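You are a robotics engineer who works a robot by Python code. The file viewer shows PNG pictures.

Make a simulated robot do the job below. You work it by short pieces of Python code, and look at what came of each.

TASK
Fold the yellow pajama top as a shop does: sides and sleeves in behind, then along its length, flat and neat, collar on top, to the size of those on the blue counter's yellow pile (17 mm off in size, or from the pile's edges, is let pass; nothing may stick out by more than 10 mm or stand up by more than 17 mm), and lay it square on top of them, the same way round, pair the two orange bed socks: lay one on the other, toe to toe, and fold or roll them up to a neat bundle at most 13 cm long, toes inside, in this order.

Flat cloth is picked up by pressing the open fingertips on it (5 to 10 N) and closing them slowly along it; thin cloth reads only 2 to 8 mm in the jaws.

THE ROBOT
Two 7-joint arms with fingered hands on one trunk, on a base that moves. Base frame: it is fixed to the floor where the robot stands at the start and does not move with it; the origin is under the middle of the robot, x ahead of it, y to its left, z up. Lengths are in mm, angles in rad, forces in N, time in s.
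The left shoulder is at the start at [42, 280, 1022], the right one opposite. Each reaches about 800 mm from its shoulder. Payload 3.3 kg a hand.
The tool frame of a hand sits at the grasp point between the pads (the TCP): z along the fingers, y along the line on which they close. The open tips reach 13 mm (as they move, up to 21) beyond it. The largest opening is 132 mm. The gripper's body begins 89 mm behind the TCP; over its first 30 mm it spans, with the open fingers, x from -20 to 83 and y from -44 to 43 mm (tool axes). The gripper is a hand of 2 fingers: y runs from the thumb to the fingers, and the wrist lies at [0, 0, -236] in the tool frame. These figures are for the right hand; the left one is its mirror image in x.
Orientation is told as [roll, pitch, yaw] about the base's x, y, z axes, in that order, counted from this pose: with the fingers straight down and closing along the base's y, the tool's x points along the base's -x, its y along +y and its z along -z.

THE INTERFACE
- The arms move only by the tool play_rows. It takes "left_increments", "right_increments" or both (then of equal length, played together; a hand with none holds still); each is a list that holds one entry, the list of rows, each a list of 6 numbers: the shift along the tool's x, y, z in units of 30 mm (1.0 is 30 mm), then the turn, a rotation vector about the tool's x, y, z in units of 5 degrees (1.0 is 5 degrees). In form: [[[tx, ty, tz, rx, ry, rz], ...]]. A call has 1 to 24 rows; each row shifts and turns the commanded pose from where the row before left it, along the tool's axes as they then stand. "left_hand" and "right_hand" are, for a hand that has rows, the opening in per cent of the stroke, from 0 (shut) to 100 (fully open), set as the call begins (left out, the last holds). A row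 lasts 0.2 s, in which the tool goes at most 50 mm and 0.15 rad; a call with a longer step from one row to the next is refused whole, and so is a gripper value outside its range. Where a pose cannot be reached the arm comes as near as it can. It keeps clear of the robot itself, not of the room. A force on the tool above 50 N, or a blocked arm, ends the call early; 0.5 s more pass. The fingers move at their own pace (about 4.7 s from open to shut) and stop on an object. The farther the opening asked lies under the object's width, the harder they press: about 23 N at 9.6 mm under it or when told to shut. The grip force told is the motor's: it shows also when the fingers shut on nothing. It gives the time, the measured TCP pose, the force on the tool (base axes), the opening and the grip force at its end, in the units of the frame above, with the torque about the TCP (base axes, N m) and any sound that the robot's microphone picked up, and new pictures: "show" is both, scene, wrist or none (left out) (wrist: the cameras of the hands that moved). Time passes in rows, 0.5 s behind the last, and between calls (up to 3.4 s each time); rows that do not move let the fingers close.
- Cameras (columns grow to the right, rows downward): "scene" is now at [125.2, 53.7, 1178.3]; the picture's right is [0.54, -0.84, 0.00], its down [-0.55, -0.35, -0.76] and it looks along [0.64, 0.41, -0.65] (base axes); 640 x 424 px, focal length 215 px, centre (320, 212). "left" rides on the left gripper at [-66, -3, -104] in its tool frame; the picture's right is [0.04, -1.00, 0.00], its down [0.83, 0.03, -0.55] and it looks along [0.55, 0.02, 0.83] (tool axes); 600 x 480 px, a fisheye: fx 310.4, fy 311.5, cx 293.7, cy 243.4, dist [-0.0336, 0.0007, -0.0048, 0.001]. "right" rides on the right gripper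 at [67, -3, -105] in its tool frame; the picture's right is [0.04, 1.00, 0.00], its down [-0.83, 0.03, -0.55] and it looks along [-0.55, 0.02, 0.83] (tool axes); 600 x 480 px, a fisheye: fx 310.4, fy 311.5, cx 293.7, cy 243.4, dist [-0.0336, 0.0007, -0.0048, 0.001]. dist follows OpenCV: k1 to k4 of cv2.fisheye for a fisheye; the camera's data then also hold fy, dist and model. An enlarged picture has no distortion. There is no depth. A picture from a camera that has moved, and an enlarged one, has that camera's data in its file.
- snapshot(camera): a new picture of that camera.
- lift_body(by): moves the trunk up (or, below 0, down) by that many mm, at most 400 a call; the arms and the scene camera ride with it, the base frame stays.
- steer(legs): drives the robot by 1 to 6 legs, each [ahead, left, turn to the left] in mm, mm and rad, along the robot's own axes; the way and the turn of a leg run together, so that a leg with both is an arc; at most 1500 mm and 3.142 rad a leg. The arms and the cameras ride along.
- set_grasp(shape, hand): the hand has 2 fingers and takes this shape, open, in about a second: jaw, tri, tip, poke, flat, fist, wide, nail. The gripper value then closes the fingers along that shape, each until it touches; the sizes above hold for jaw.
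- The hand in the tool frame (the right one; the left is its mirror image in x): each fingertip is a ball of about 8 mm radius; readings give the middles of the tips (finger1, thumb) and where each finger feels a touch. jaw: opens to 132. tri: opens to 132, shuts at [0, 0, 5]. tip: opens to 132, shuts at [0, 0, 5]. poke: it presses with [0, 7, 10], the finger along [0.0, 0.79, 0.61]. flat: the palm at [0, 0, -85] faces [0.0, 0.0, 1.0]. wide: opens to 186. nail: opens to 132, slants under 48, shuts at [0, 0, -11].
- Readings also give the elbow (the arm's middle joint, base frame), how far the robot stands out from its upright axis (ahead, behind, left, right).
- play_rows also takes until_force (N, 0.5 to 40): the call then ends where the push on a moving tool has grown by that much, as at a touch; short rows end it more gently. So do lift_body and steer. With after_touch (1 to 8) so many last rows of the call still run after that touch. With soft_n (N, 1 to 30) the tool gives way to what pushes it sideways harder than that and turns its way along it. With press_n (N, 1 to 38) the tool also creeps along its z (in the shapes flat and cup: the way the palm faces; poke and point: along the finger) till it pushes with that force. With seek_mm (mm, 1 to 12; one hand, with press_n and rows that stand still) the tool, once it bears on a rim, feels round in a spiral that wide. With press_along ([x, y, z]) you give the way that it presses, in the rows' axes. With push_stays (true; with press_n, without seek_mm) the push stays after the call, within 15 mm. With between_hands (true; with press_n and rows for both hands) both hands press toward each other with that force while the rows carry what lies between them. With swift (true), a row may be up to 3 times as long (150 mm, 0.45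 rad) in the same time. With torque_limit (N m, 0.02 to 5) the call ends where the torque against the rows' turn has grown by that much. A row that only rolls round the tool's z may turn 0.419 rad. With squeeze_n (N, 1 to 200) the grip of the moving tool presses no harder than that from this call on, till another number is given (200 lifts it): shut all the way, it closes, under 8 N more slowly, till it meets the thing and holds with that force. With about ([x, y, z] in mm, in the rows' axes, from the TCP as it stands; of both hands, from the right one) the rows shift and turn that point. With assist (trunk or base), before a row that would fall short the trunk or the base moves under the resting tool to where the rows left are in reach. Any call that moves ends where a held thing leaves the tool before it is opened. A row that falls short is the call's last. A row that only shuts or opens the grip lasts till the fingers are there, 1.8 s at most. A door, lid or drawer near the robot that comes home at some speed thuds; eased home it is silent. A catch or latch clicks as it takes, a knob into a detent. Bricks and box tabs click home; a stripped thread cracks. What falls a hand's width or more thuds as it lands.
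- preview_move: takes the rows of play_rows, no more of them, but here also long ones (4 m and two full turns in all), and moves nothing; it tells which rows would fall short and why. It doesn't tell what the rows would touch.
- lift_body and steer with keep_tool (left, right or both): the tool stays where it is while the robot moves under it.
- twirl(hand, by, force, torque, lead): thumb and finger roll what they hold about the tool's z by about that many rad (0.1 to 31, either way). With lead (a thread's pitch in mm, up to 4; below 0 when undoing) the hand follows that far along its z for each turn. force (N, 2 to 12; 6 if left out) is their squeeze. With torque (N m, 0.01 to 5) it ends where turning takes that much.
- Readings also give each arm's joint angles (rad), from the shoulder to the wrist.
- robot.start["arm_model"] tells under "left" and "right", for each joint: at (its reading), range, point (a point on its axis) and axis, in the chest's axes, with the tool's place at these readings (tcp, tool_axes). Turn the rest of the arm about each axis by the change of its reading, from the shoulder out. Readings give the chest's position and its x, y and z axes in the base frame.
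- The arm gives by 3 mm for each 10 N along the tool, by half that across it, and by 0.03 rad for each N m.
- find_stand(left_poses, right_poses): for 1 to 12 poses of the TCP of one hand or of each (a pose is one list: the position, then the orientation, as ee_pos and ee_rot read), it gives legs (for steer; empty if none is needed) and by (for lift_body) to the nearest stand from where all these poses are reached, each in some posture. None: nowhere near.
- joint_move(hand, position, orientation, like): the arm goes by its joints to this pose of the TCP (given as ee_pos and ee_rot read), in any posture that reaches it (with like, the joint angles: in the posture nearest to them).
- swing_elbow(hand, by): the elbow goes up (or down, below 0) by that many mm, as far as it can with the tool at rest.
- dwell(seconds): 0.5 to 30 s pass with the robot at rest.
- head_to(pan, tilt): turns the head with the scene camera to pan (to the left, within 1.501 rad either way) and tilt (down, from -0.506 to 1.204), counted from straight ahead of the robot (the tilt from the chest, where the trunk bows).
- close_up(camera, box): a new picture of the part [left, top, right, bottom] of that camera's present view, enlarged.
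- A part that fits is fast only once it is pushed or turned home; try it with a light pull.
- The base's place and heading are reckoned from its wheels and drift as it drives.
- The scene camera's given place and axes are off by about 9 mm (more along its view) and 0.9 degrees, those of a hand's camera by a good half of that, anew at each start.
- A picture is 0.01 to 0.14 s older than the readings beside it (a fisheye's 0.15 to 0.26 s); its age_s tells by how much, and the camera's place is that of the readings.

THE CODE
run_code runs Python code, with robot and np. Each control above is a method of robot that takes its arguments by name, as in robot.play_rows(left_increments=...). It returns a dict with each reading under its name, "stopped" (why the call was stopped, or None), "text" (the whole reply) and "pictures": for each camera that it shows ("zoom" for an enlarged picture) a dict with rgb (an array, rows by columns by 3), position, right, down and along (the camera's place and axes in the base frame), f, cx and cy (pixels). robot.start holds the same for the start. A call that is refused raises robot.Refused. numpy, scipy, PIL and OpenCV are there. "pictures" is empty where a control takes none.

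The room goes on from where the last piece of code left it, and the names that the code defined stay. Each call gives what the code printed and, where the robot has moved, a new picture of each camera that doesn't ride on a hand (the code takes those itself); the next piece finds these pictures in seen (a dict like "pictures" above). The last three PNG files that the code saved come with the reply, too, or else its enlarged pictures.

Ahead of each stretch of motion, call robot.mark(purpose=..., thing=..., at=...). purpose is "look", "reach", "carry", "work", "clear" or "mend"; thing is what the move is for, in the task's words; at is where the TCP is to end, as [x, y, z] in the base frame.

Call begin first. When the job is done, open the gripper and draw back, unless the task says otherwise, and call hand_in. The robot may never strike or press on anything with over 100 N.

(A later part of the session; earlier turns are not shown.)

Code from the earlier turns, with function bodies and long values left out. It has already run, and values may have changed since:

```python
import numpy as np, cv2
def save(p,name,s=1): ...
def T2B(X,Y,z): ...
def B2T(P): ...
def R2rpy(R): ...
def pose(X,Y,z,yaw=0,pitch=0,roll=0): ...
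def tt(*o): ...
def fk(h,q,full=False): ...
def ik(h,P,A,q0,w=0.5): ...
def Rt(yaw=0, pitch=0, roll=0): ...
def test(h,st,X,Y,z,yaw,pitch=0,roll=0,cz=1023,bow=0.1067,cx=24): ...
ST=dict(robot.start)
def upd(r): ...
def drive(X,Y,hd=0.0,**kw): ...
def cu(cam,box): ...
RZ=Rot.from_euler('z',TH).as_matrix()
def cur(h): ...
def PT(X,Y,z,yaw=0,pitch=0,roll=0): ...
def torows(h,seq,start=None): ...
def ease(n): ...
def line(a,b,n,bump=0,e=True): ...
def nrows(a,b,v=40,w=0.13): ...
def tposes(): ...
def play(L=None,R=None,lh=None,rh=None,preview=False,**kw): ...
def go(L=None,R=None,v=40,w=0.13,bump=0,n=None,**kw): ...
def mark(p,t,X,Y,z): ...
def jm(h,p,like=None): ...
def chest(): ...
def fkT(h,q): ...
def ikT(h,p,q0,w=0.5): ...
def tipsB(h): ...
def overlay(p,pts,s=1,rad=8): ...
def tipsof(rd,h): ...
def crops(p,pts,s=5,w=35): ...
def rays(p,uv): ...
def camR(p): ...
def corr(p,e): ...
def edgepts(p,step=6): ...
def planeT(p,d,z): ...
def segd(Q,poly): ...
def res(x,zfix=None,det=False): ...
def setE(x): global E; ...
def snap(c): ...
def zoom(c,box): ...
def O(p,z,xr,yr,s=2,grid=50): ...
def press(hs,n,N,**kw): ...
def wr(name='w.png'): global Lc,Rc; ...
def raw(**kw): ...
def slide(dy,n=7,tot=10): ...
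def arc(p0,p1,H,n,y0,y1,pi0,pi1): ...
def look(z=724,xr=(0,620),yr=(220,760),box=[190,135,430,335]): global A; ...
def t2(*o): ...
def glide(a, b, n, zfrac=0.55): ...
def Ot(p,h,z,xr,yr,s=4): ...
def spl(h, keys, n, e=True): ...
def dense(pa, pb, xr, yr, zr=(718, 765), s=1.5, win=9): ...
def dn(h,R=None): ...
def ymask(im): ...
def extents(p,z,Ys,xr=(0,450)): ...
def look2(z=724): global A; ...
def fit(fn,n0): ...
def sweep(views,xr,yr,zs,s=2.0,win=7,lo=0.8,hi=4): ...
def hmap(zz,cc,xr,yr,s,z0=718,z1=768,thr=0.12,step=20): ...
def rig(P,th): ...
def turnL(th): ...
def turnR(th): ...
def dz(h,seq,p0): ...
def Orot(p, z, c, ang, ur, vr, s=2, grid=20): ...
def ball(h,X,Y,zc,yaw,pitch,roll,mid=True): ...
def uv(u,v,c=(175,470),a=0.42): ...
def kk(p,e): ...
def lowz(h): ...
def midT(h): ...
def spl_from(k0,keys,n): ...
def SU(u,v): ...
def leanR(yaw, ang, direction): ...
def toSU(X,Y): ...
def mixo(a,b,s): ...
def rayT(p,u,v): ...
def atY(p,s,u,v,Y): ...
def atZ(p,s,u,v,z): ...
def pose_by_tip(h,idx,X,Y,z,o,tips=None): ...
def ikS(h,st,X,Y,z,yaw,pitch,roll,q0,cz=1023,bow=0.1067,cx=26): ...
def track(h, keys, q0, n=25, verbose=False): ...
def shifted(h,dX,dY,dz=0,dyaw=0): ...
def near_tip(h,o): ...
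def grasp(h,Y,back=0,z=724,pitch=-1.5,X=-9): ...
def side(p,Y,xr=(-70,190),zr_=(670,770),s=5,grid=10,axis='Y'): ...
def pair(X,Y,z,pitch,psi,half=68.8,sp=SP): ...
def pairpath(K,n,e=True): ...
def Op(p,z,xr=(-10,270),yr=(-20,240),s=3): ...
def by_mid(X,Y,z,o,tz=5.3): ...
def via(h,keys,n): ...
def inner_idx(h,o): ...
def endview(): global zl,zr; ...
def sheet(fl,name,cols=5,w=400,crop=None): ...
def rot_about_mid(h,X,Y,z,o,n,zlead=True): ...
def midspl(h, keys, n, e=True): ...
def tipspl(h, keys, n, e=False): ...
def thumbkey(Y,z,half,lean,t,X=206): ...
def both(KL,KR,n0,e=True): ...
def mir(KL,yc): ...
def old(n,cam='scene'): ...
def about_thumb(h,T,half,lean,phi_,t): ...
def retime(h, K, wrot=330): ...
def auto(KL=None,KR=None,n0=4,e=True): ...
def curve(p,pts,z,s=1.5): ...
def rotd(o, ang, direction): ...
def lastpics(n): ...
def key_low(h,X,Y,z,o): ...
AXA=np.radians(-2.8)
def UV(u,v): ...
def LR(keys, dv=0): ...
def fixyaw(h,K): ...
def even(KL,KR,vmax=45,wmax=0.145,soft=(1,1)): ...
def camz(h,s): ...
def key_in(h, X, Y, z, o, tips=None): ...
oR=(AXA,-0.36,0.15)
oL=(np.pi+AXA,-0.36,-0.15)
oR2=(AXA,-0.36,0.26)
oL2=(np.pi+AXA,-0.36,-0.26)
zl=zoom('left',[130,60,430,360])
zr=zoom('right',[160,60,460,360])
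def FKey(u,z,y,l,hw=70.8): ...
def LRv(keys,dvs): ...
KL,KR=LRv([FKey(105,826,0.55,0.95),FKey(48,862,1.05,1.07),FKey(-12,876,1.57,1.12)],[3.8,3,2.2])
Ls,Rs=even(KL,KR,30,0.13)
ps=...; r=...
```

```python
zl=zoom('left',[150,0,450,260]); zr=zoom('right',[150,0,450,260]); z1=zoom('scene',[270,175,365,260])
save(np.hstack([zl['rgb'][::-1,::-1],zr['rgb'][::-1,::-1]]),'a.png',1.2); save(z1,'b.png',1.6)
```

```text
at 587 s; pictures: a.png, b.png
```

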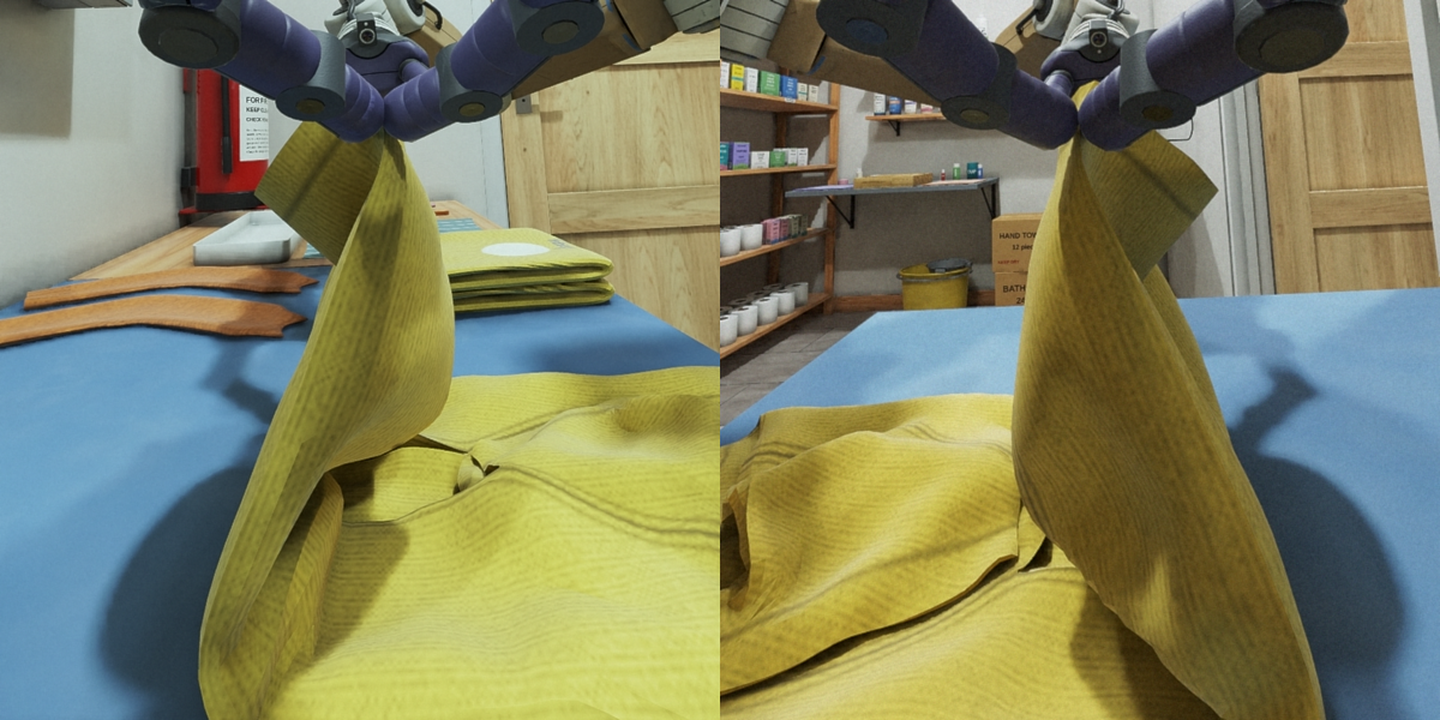

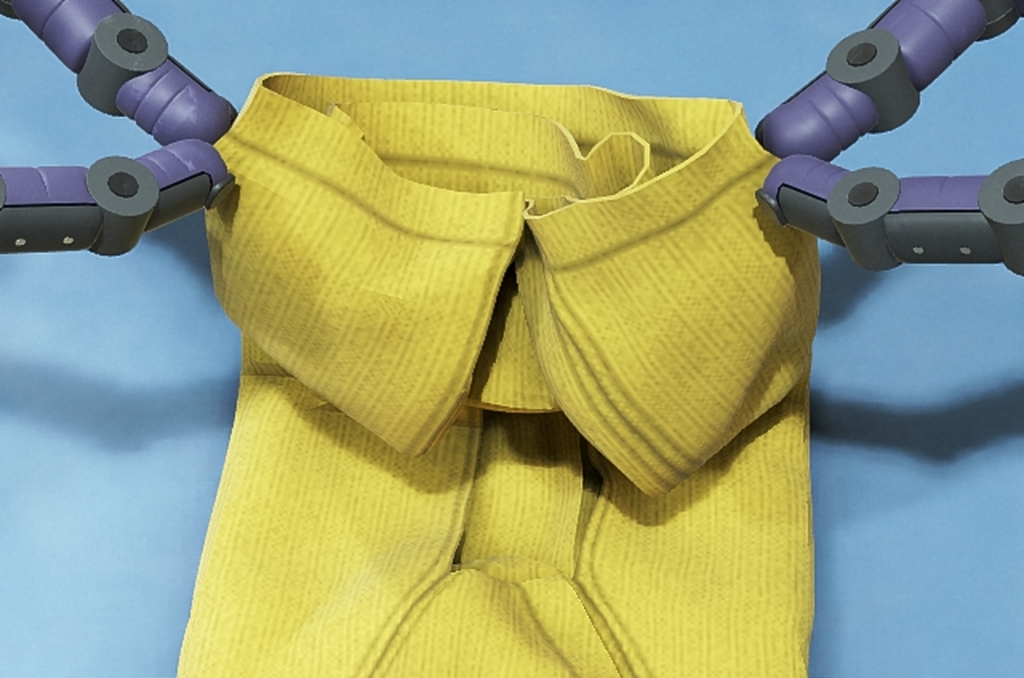

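```python
print('left kink',atY(zl,1,600-205/1.2,600-690/1.2,505),'right kink',atY(zr,1,600-(1312-720)/1.2,600-700/1.2,333))
mark('work','hem of the pajama top',125,355,845)
KL,KR=LRv([FKey(-62,880,2.0,1.1,71.3),FKey(-112,852,2.45,1.05,71.5)],[1.7,1.2])
Ls,Rs=even(KL,KR,22,0.12); print(len(Ls),camz('left',Ls),camz('right',Rs))
r=play(Ls,Rs,preview=True)
if 'every row' in r['text']:
    r=play(Ls,Rs)
    wr(); ps=zoom('scene',[230,150,410,360]); save(ps,'b.png',1.6)
```

```text
left kink [278.4 505.  746.9] right kink [266.5 333.  761. ]
7 843.1005902432606 838.6923659466668
every row is in reach
left fingertips at the last pose, as now bent (base frame): [[368.0, 541.0, 846.0], [380.0, 541.0, 855.0]]
right fingertips at the last pose, as now bent (base frame): [[408.0, 400.0, 846.0], [419.0, 408.0, 855.0]]
left T [132.7 502.6 854.8] yaw,roll,pitch [ 0.634 -1.053  0.243] F [0.1, 0.0, 0.9] open 0.0 grip 10.4 tips [[0.1, 8.8, 6.7], [-1.4, -5.9, 4.9]] q [1.243, 0.958, -1.04, 2.192, -0.88, 0.396, -1.025]
right T [124.7 351.1 854.6] yaw,roll,pitch [2.408 1.05  0.24 ] F [-0.8, -0.2, 0.5] open 0.0 grip 10.5 tips [[-0.6, 9.5, 6.5], [-0.2, -6.0, 5.0]] q [1.185, 0.92, -0.962, 2.224, -0.93, 0.353, -0.902]
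t 589.1 stopped None base [-1.83750e+02  4.23055e+02  3.40000e-01] chest [-157.  423. 1026.]
["left joints allow a turn about the tool's z of: [1.92, -4.014]", "right joints allow a turn about the tool's z of: [3.84, -2.094]"]
at 590 s; pictures: scene, w.png, b.png
```

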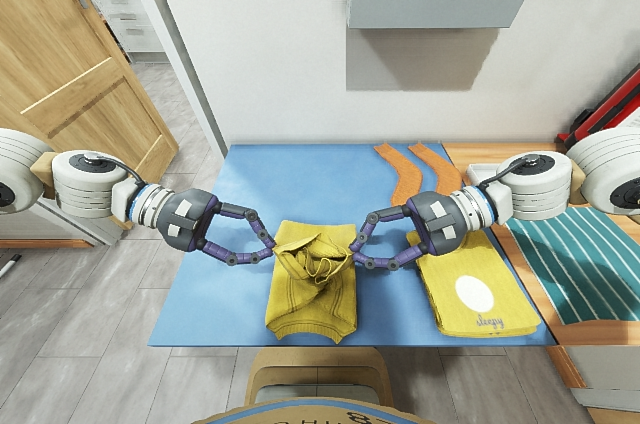

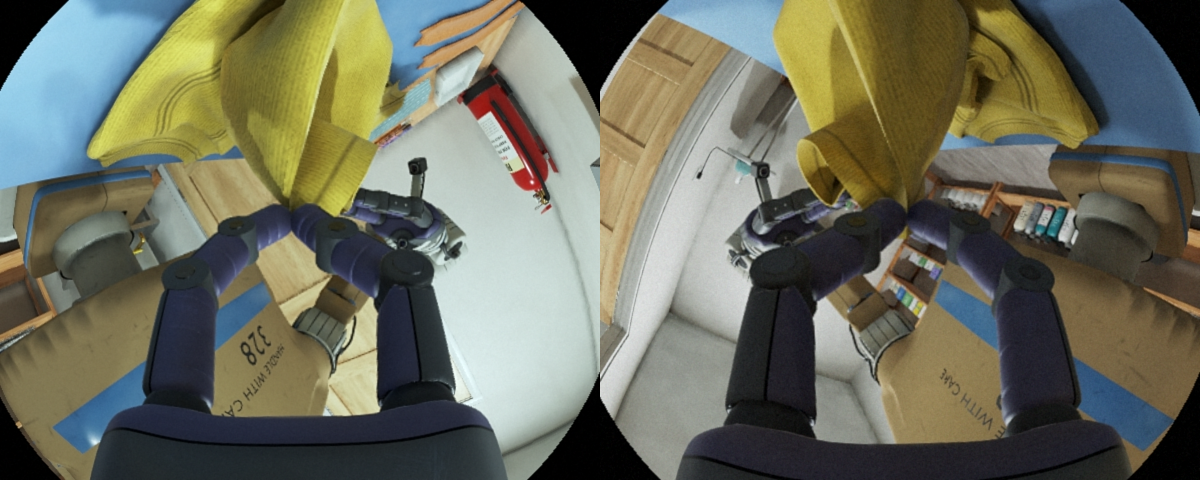

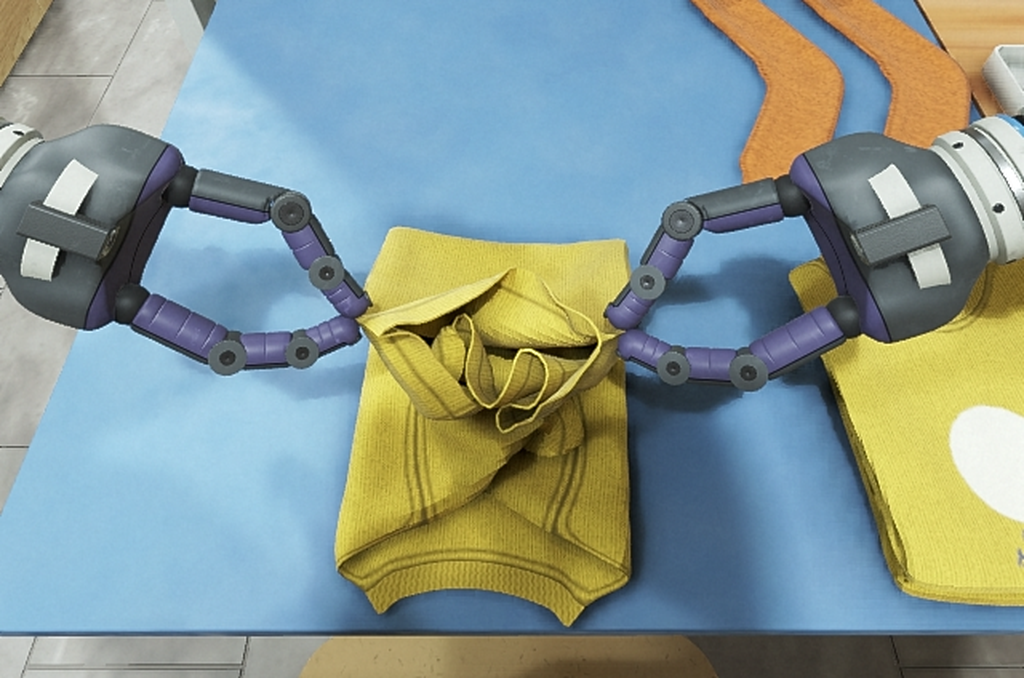

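```python
z1=zoom('scene',[265,215,365,295]); save(z1,'b.png',1.8)
zl=zoom('left',[180,0,440,260]); zr=zoom('right',[160,0,420,260])
save(np.hstack([zl['rgb'],zr['rgb']]),'a.png',1.2)
```

```text
at 591 s; pictures: b.png, a.png
```

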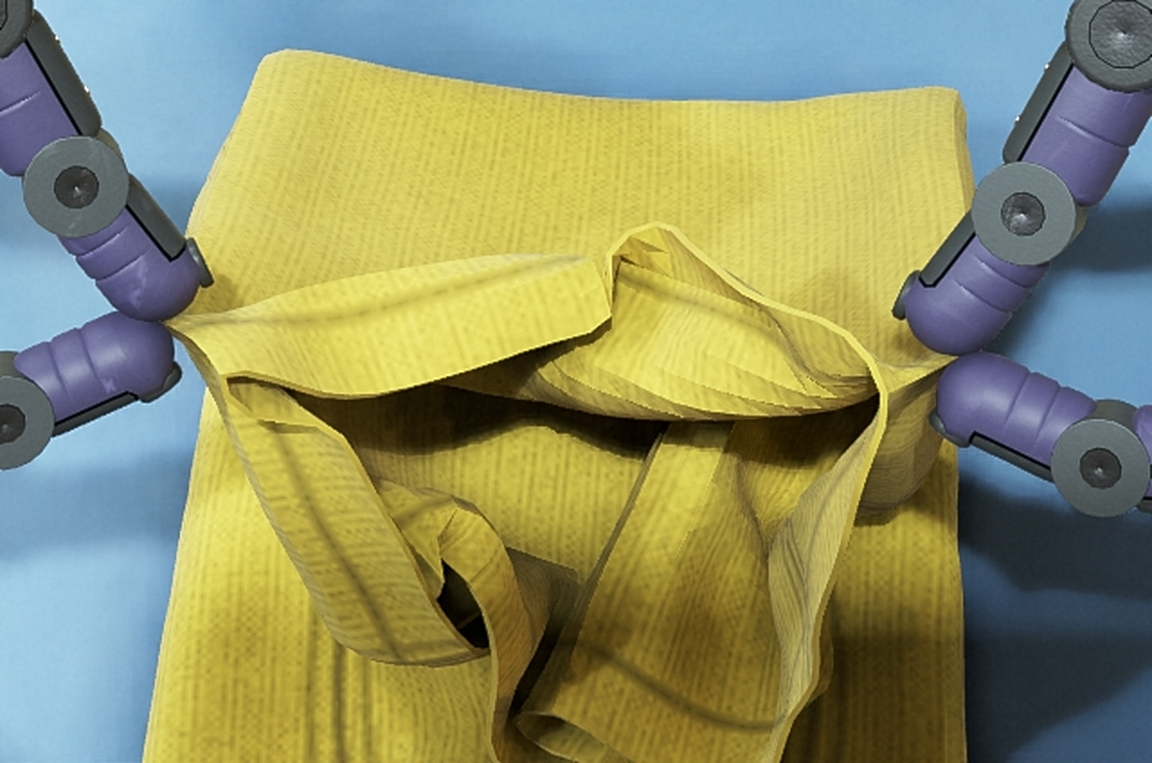

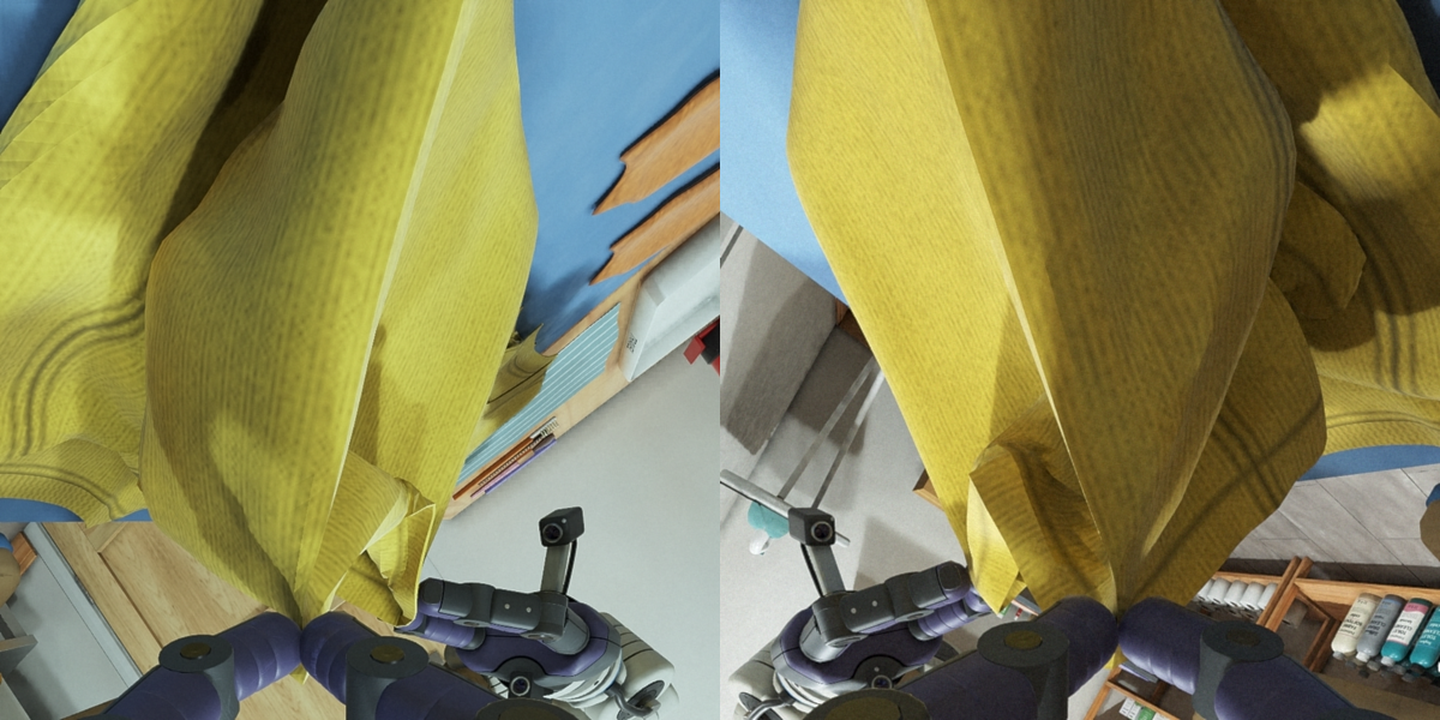

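```python
mark('mend','hem of the pajama top',405,345,770)
KL,KR=LRv([FKey(-62,882,2.0,1.1,72),FKey(-10,882,1.5,1.1,72.5),FKey(55,864,0.95,1.05,73),FKey(115,826,0.45,0.95,73),FKey(165,776,0.08,0.75,73)],[1.7,2.2,3,3.8,4.3])
Ls,Rs=even(KL,KR,30,0.135); print(len(Ls),camz('left',Ls),camz('right',Rs))
r=play(Ls,Rs,preview=True)
if 'every row' in r['text']:
    r=play(Ls,Rs)
    zl=zoom('left',[100,30,460,390]); zr=zoom('right',[130,30,490,390])
    save(np.hstack([zl['rgb'],zr['rgb']]),'a.png',1.2); ps=zoom('scene',[240,140,400,350]); save(ps,'b.png',1.6)
```

```text
16 815.8726334045327 821.294670756393
every row is in reach
left fingertips at the last pose, as now bent (base frame): [[639.0, 617.0, 780.0], [639.0, 630.0, 773.0]]
right fingertips at the last pose, as now bent (base frame): [[677.0, 491.0, 781.0], [684.0, 480.0, 773.0]]
left T [407.6 493.2 779.4] yaw,roll,pitch [ 3.01  -0.748 -0.333] F [0.0, -0.1, 0.6] open 0.0 grip 10.5 tips [[0.1, 8.8, 6.7], [-1.4, -5.9, 4.9]] q [1.477, 0.332, -1.168, 0.942, -1.101, 0.161, 0.274]
right T [400.9 338.9 780.1] yaw,roll,pitch [ 0.03   0.752 -0.333] F [-0.7, -0.5, 0.6] open 0.0 grip 10.2 tips [[-0.6, 9.5, 6.5], [-0.2, -6.0, 5.0]] q [1.442, 0.377, -1.1, 1.0, -1.141, 0.127, 0.361]
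t 595.2 stopped None base [-1.83750e+02  4.23055e+02  3.40000e-01] chest [-155.  423. 1025.]
["left joints allow a turn about the tool's z of: [4.189, -3.316]", "right joints allow a turn about the tool's z of: [2.967, -4.363]"]
at 595 s; pictures: scene, a.png, b.png
```

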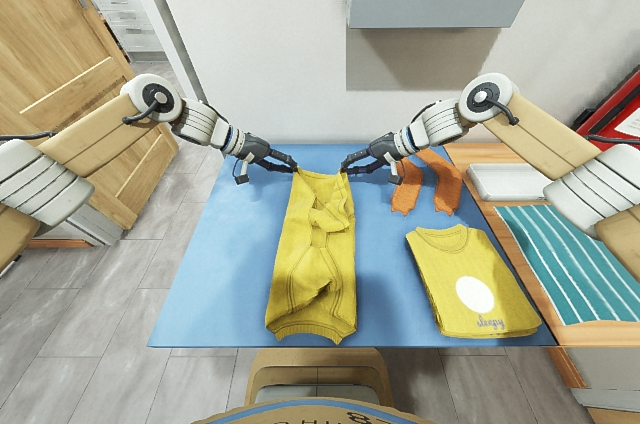

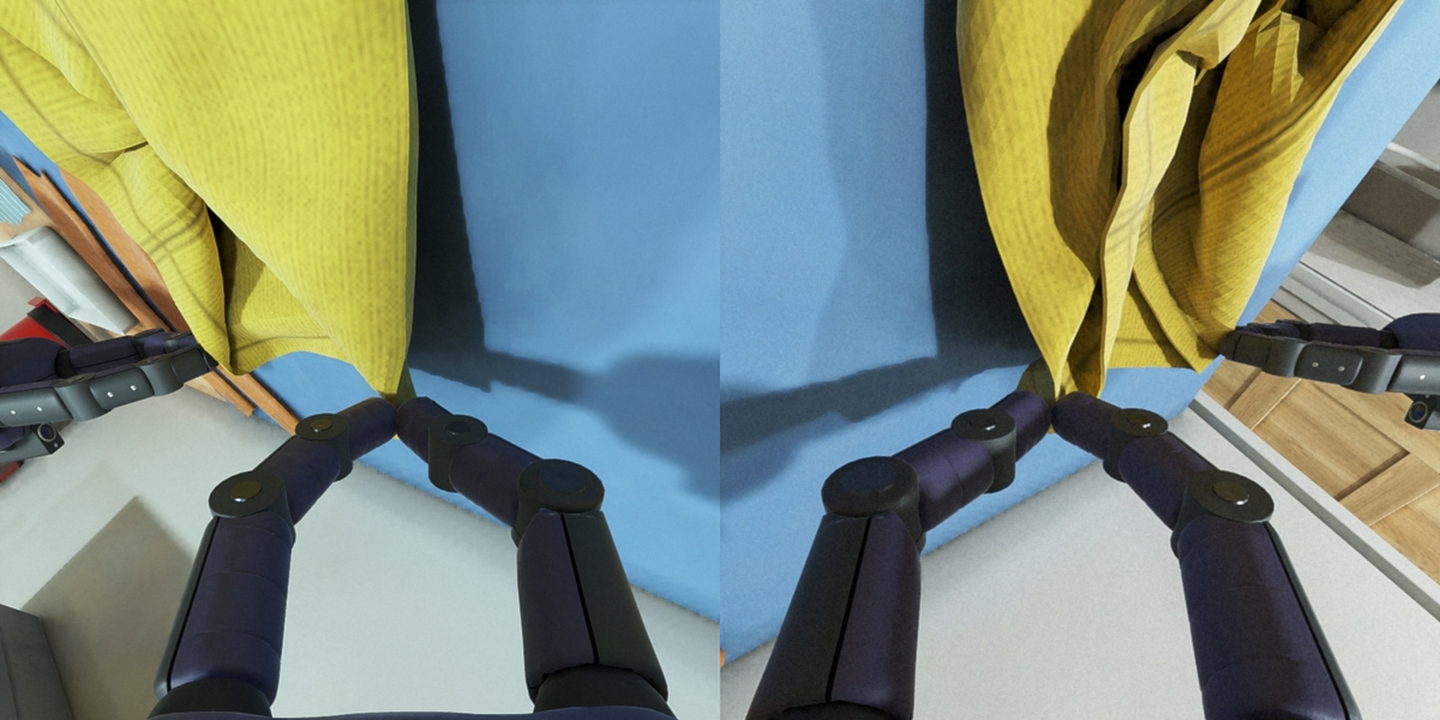

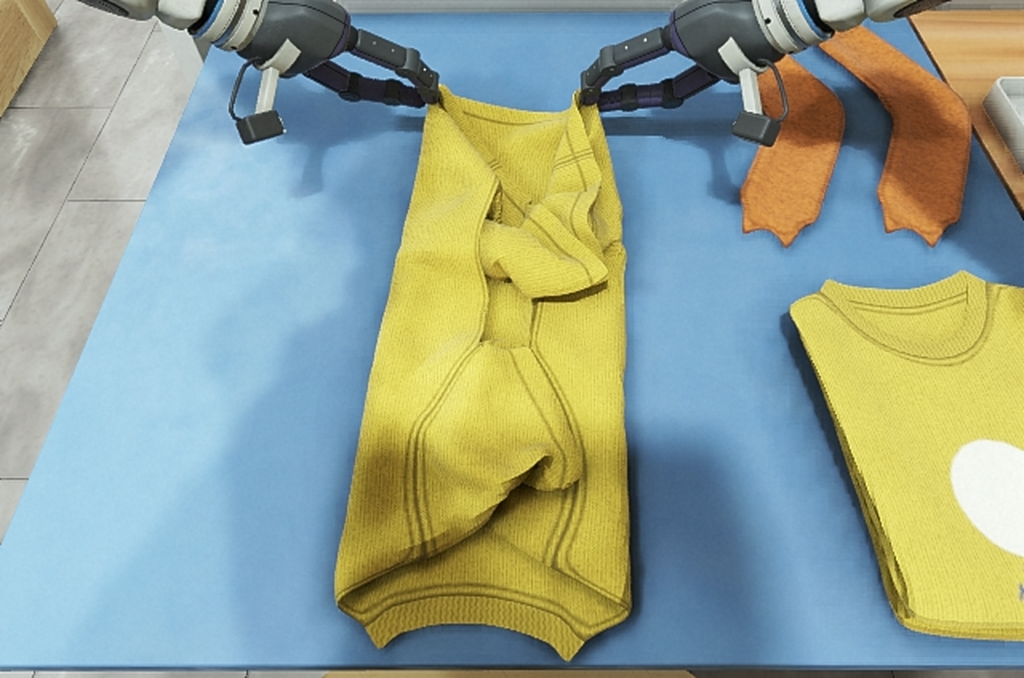

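```python
z1=zoom('scene',[280,165,365,250]); save(z1,'b.png',1.8)
zl=zoom('left',[30,0,330,260]); zr=zoom('right',[270,0,570,260])
save(zl,'a.png',1.5); save(zr,'c.png',1.5)
```

```text
at 595 s; pictures: b.png, a.png, c.png
```

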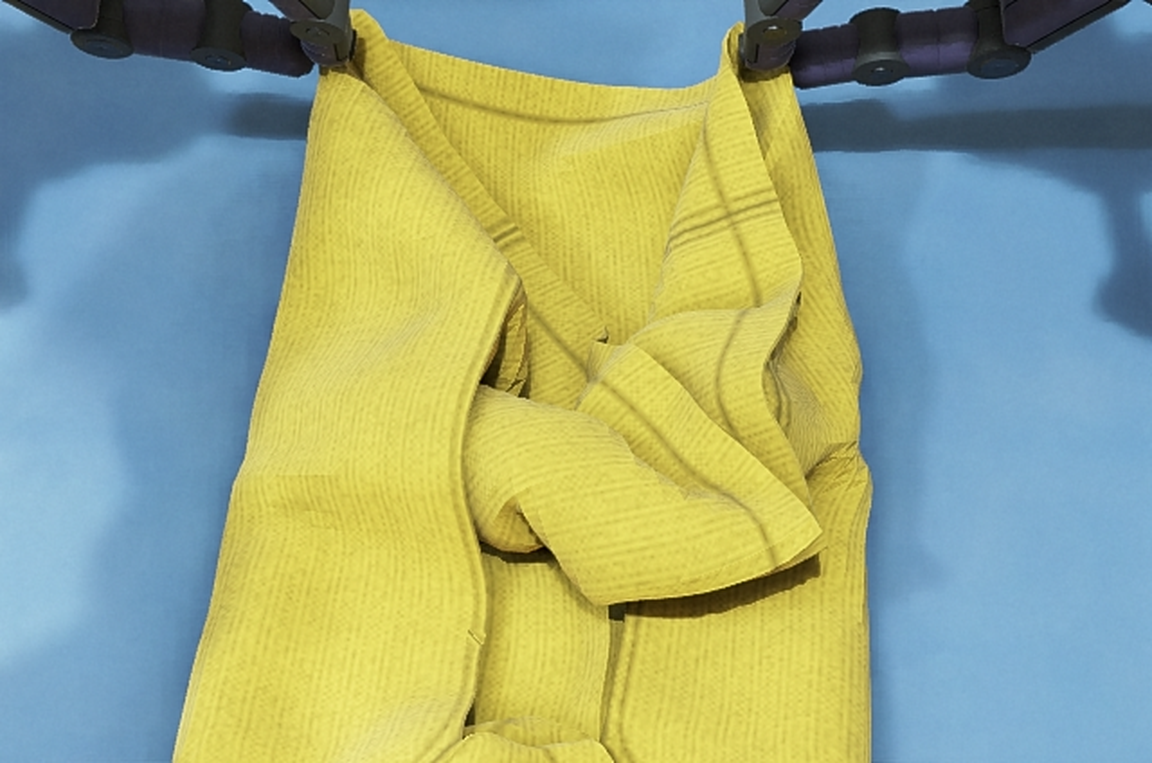

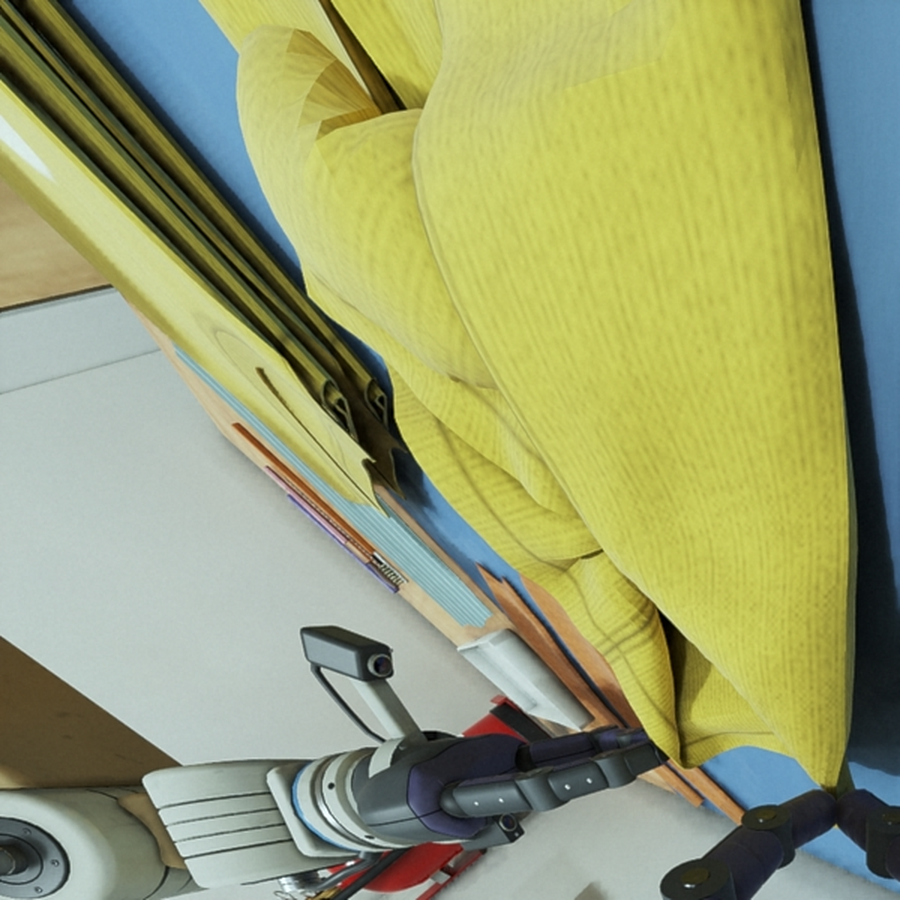

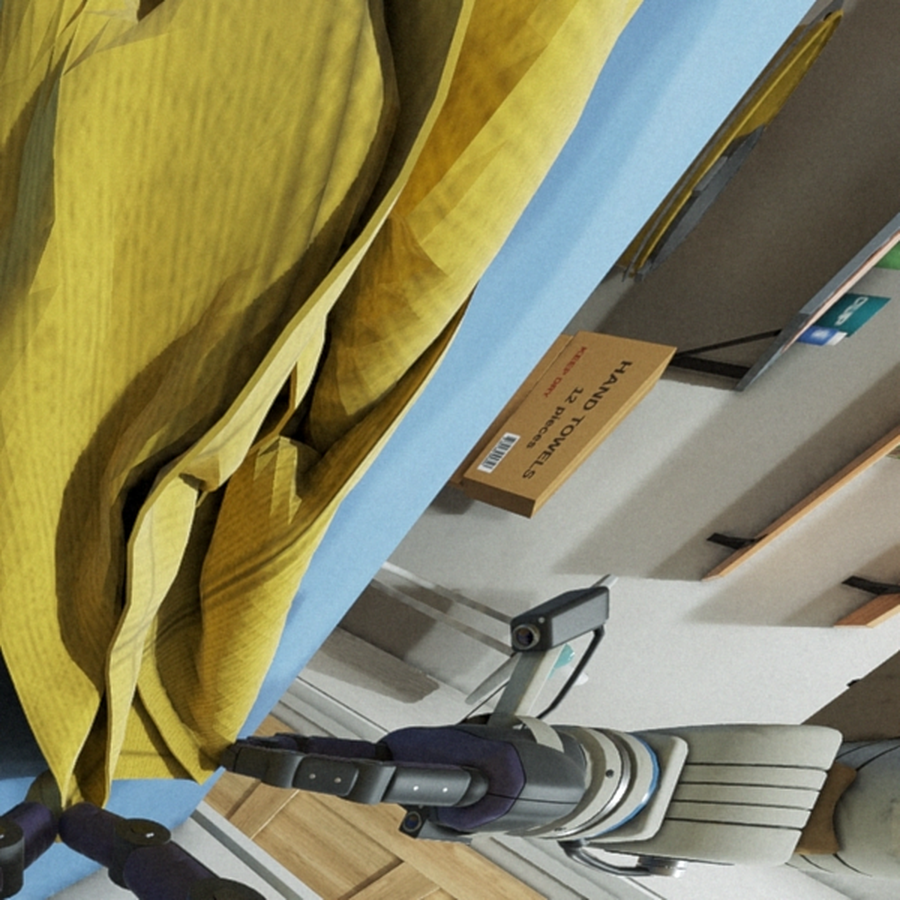

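```python
KL,KR=LRv([FKey(177,755,0.02,0.62,73),FKey(182,737.5,0,0.5,73)],[4.3,4.3])
Ls,Rs=even(KL,KR,18,0.1); r=play(Ls,Rs)
P=midT('right') if callable(globals().get('midT')) else None; print(P)
Rs=[cur('right')]*3; r=play(None,Rs,rh=12)
oR=(AXA,-0.36,0.55)
Ls,Rs=even(None,[(416,328,745,*oR),(405,305,785,*oR),(385,300,815,0.2,-0.3,0.55)],30,0.13); r=play(None,Rs,rh=24)
z1=zoom('scene',[280,160,375,250]); save(z1,'b.png',1.8); zr=zoom('right',[150,0,520,330]); save(zr,'c.png',1.5)
save(O(z1,745,(220,470),(300,520),4,20),'o.png')
```

```text
left T [424.2 490.5 742.8] yaw,roll,pitch [ 3.097 -0.495 -0.349] F [0.1, -0.3, 0.3] open 0.0 grip 10.2 tips [[0.8, 7.0, 5.8], [-0.6, -4.4, 5.2]] q [1.525, 0.178, -1.274, 0.81, -1.112, -0.038, 0.394]
right T [417.1 339.3 742.1] yaw,roll,pitch [-0.053  0.49  -0.353] F [-0.7, -0.6, 0.2] open 0.0 grip 10.2 tips [[-0.6, 9.5, 6.5], [-0.2, -6.0, 5.0]] q [1.487, 0.243, -1.206, 0.908, -1.148, -0.101, 0.492]
t 596.5 stopped None base [-1.83750e+02  4.23055e+02  3.40000e-01] chest [-155.  423. 1025.]
["left joints allow a turn about the tool's z of: [4.363, -4.014]", "right joints allow a turn about the tool's z of: [3.84, -4.363]"]
[419.07507952 343.48016565 738.27049532]
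left T [424.5 491.3 742.3] yaw,roll,pitch [ 3.097 -0.495 -0.349] F [0.3, 0.0, 0.1] open 0.0 grip 10.3 tips [[0.8, 7.0, 5.8], [-0.6, -4.4, 5.2]] q [1.525, 0.18, -1.274, 0.808, -1.112, -0.037, 0.393]
right T [417.3 339.4 741.8] yaw,roll,pitch [-0.053  0.49  -0.353] F [-0.6, -0.7, 0.1] open 16.8 grip 0.0 tips [[0.1, 16.0, 4.6], [0.4, -16.4, 4.1]] q [1.487, 0.241, -1.206, 0.908, -1.148, -0.099, 0.49]
t 597.8 stopped None base [-1.83750e+02  4.23055e+02  3.40000e-01] chest [-155.  423. 1025.]
["right joints allow a turn about the tool's z of: [3.84, -4.363]"]
left T [424.3 490.8 742.1] yaw,roll,pitch [ 3.097 -0.495 -0.349] F [0.0, 0.3, 0.2] open 0.0 grip 10.2 tips [[0.8, 7.0, 5.8], [-0.6, -4.4, 5.2]] q [1.524, 0.178, -1.276, 0.806, -1.11, -0.037, 0.393]
right T [383.2 296.5 819.3] yaw,roll,pitch [ 0.2    0.553 -0.301] F [-0.6, -0.6, 0.2] open 32.4 grip 0.2 tips [[-0.8, 24.0, 5.7], [0.7, -24.3, 3.8]] q [1.656, 0.469, -1.288, 1.211, -1.241, 0.117, 0.468]
t 599.5 stopped None base [-1.83750e+02  4.23055e+02  3.40000e-01] chest [-155.  422. 1025.]
["right joints allow a turn about the tool's z of: [2.618, -4.189]"]
at 599 s; pictures: scene, b.png, c.png, o.png
```

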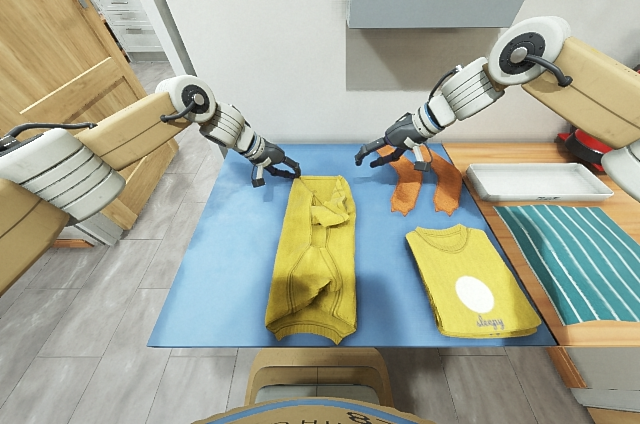

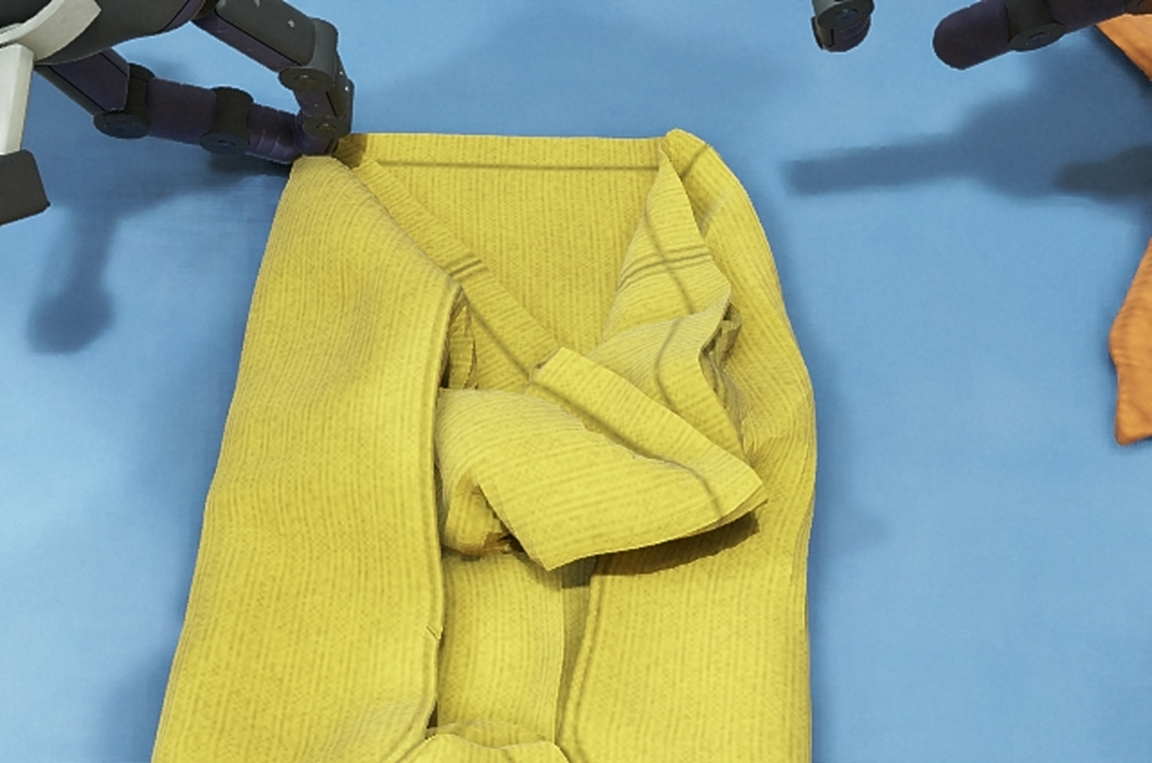

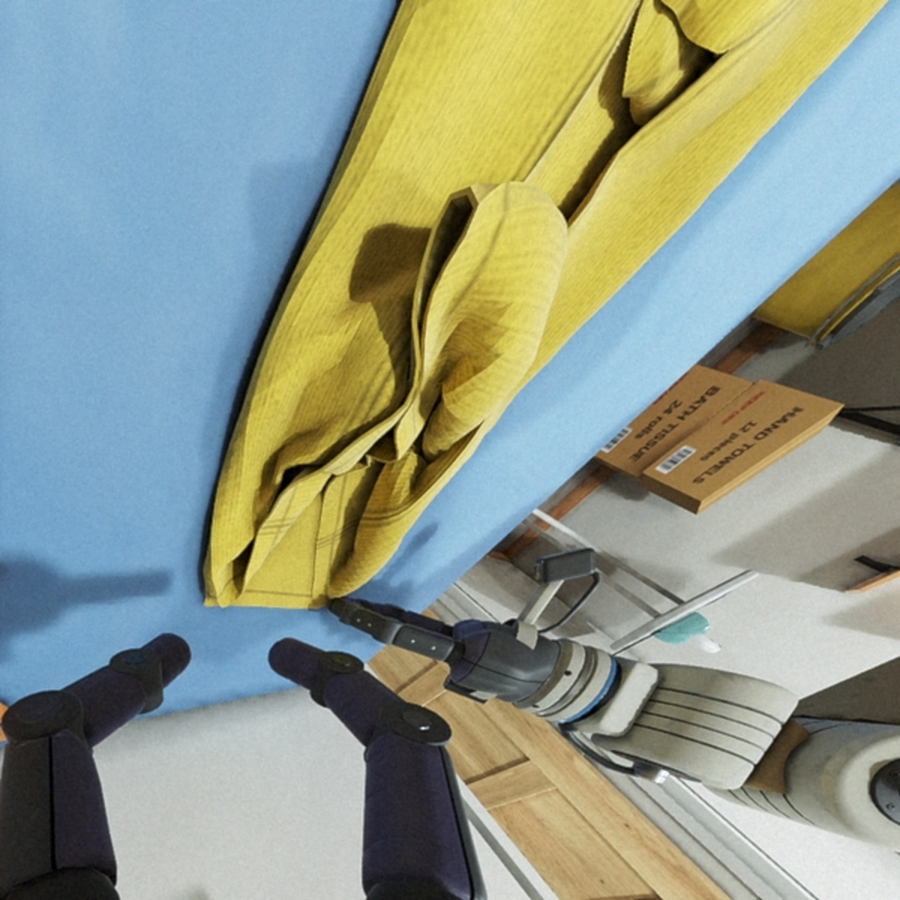

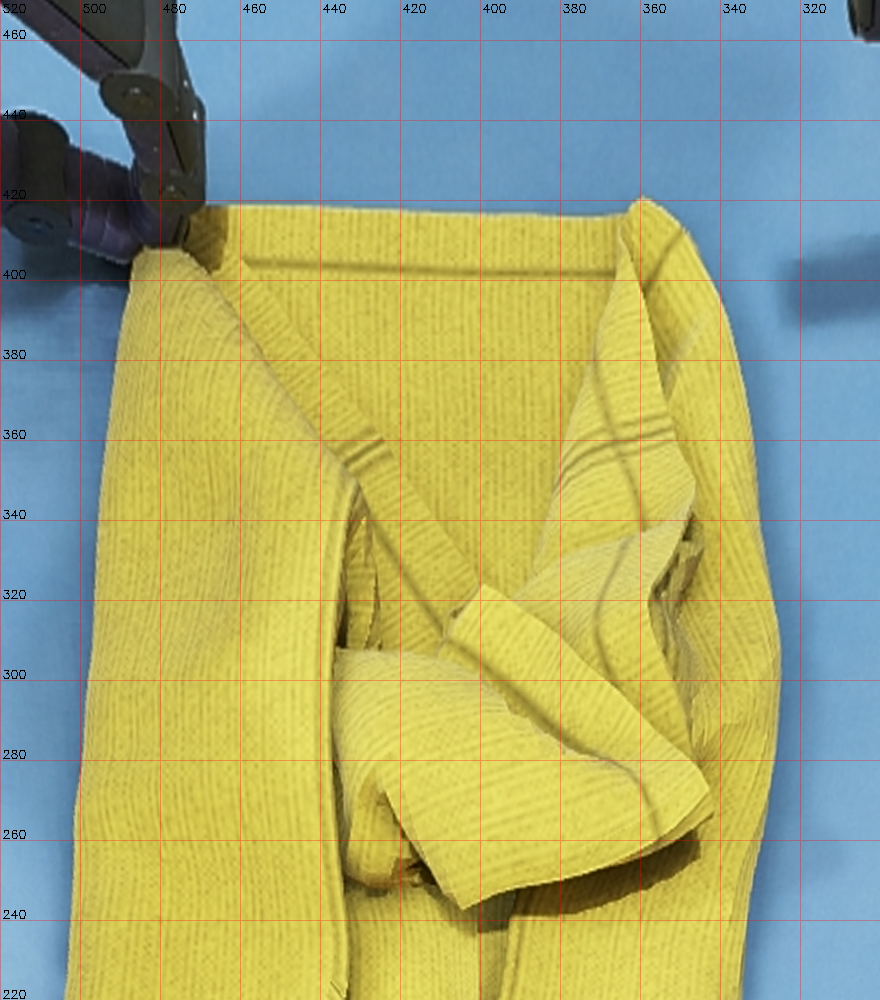

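```python
print('right seam end',t2((z1,1.8,708,250),(zr,1.5,258,532)))
print('loop tip',t2((z1,1.8,765,497),(zr,1.5,470,188)))
print('hem kink',t2((z1,1.8,728,300),(zr,1.5,297,476)))
print('left seam end',t2((z1,1.8,482,262),(zr,1.5,318,543)))
print('hem corner',t2((z1,1.8,665,150),(zr,1.5,240,592)))
z2=zoom('right',[230,160,360,250]);save(z2,'a.png',1.6)
```

```text
right seam end (array([370. , 351.5, 739.7]), array([0.6, 0.6]))
loop tip (array([255.1, 345.1, 762.2]), array([0.1, 0.1]))
hem kink (array([335.8, 348.1, 751.7]), array([0.8, 0.8]))
left seam end (array([378.4, 424.3, 724.7]), array([0., 0.]))
hem corner (array([414.9, 362.7, 739.4]), array([0.7, 0.7]))
at 599 s; pictures: a.png
```

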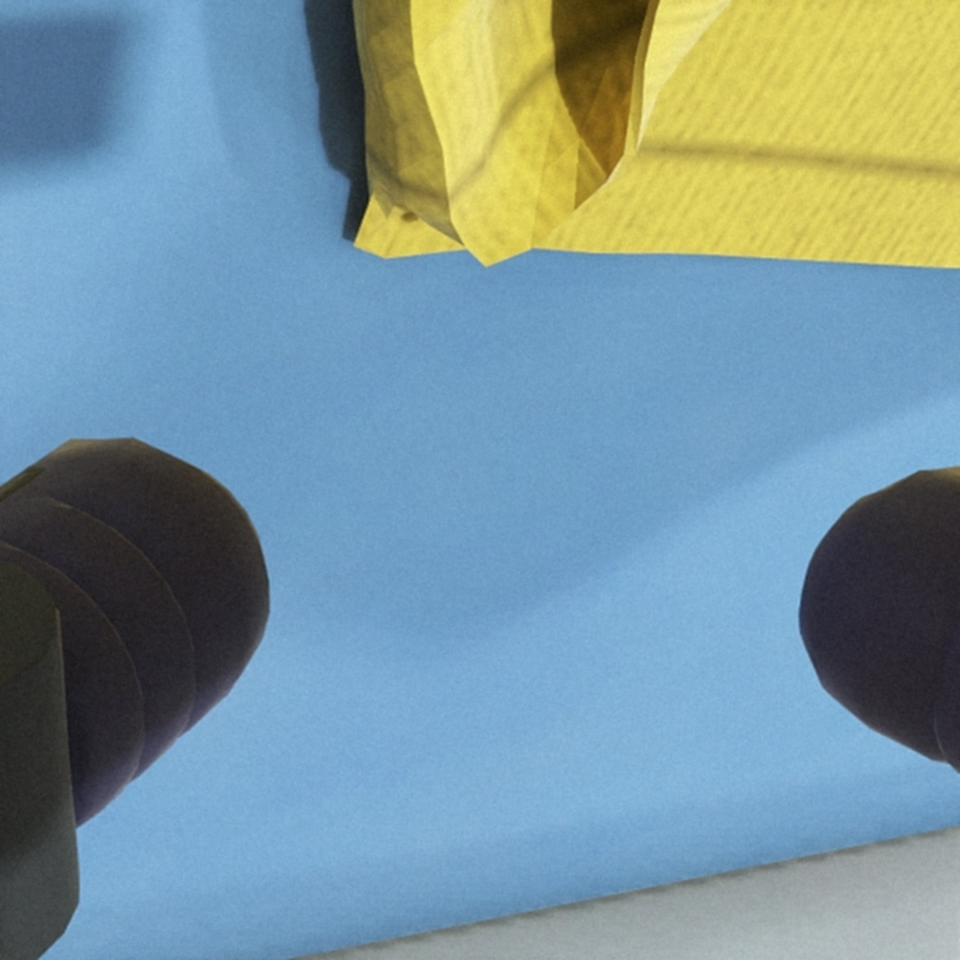

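```python
mark('mend','right hem corner of the pajama top',367,350,772)
oR=(np.pi,-0.22,0.62)
Ls,Rs=even(None,[(378,318,812,np.pi/2,-0.28,0.55),(367,350,772,*oR)],40,0.148); print(len(Rs))
r=play(None,Rs,preview=True)
if 'every row' in r['text']:
    r=play(None,Rs,rh=19)
    zr=zoom('right',[180,100,420,340]); save(zr,'a.png',1.5); z1=zoom('scene',[300,160,375,235]); save(z1,'b.png',1.5)
```

```text
21
every row is in reach
right fingertips at the last pose, as now bent (base frame): [[655.0, 462.0, 758.0], [636.0, 496.0, 787.0]]
left T [424.5 491.2 742.3] yaw,roll,pitch [ 3.097 -0.495 -0.349] F [0.1, 0.2, 0.1] open 0.0 grip 10.5 tips [[0.8, 7.0, 5.8], [-0.6, -4.4, 5.2]] q [1.525, 0.178, -1.274, 0.808, -1.112, -0.037, 0.393]
right T [365.  347.8 775.5] yaw,roll,pitch [-3.131  0.62  -0.209] F [-0.7, -0.6, 0.6] open 24.3 grip 0.0 tips [[-0.3, 20.7, 5.2], [0.1, -20.0, 4.9]] q [1.831, 0.396, -1.902, 1.306, -0.691, 0.393, -2.11]
t 604.2 stopped None base [-1.83750e+02  4.23055e+02  3.40000e-01] chest [-155.  423. 1025.]
["right joints allow a turn about the tool's z of: [5.585, -1.222]"]
at 604 s; pictures: scene, a.png, b.png
```

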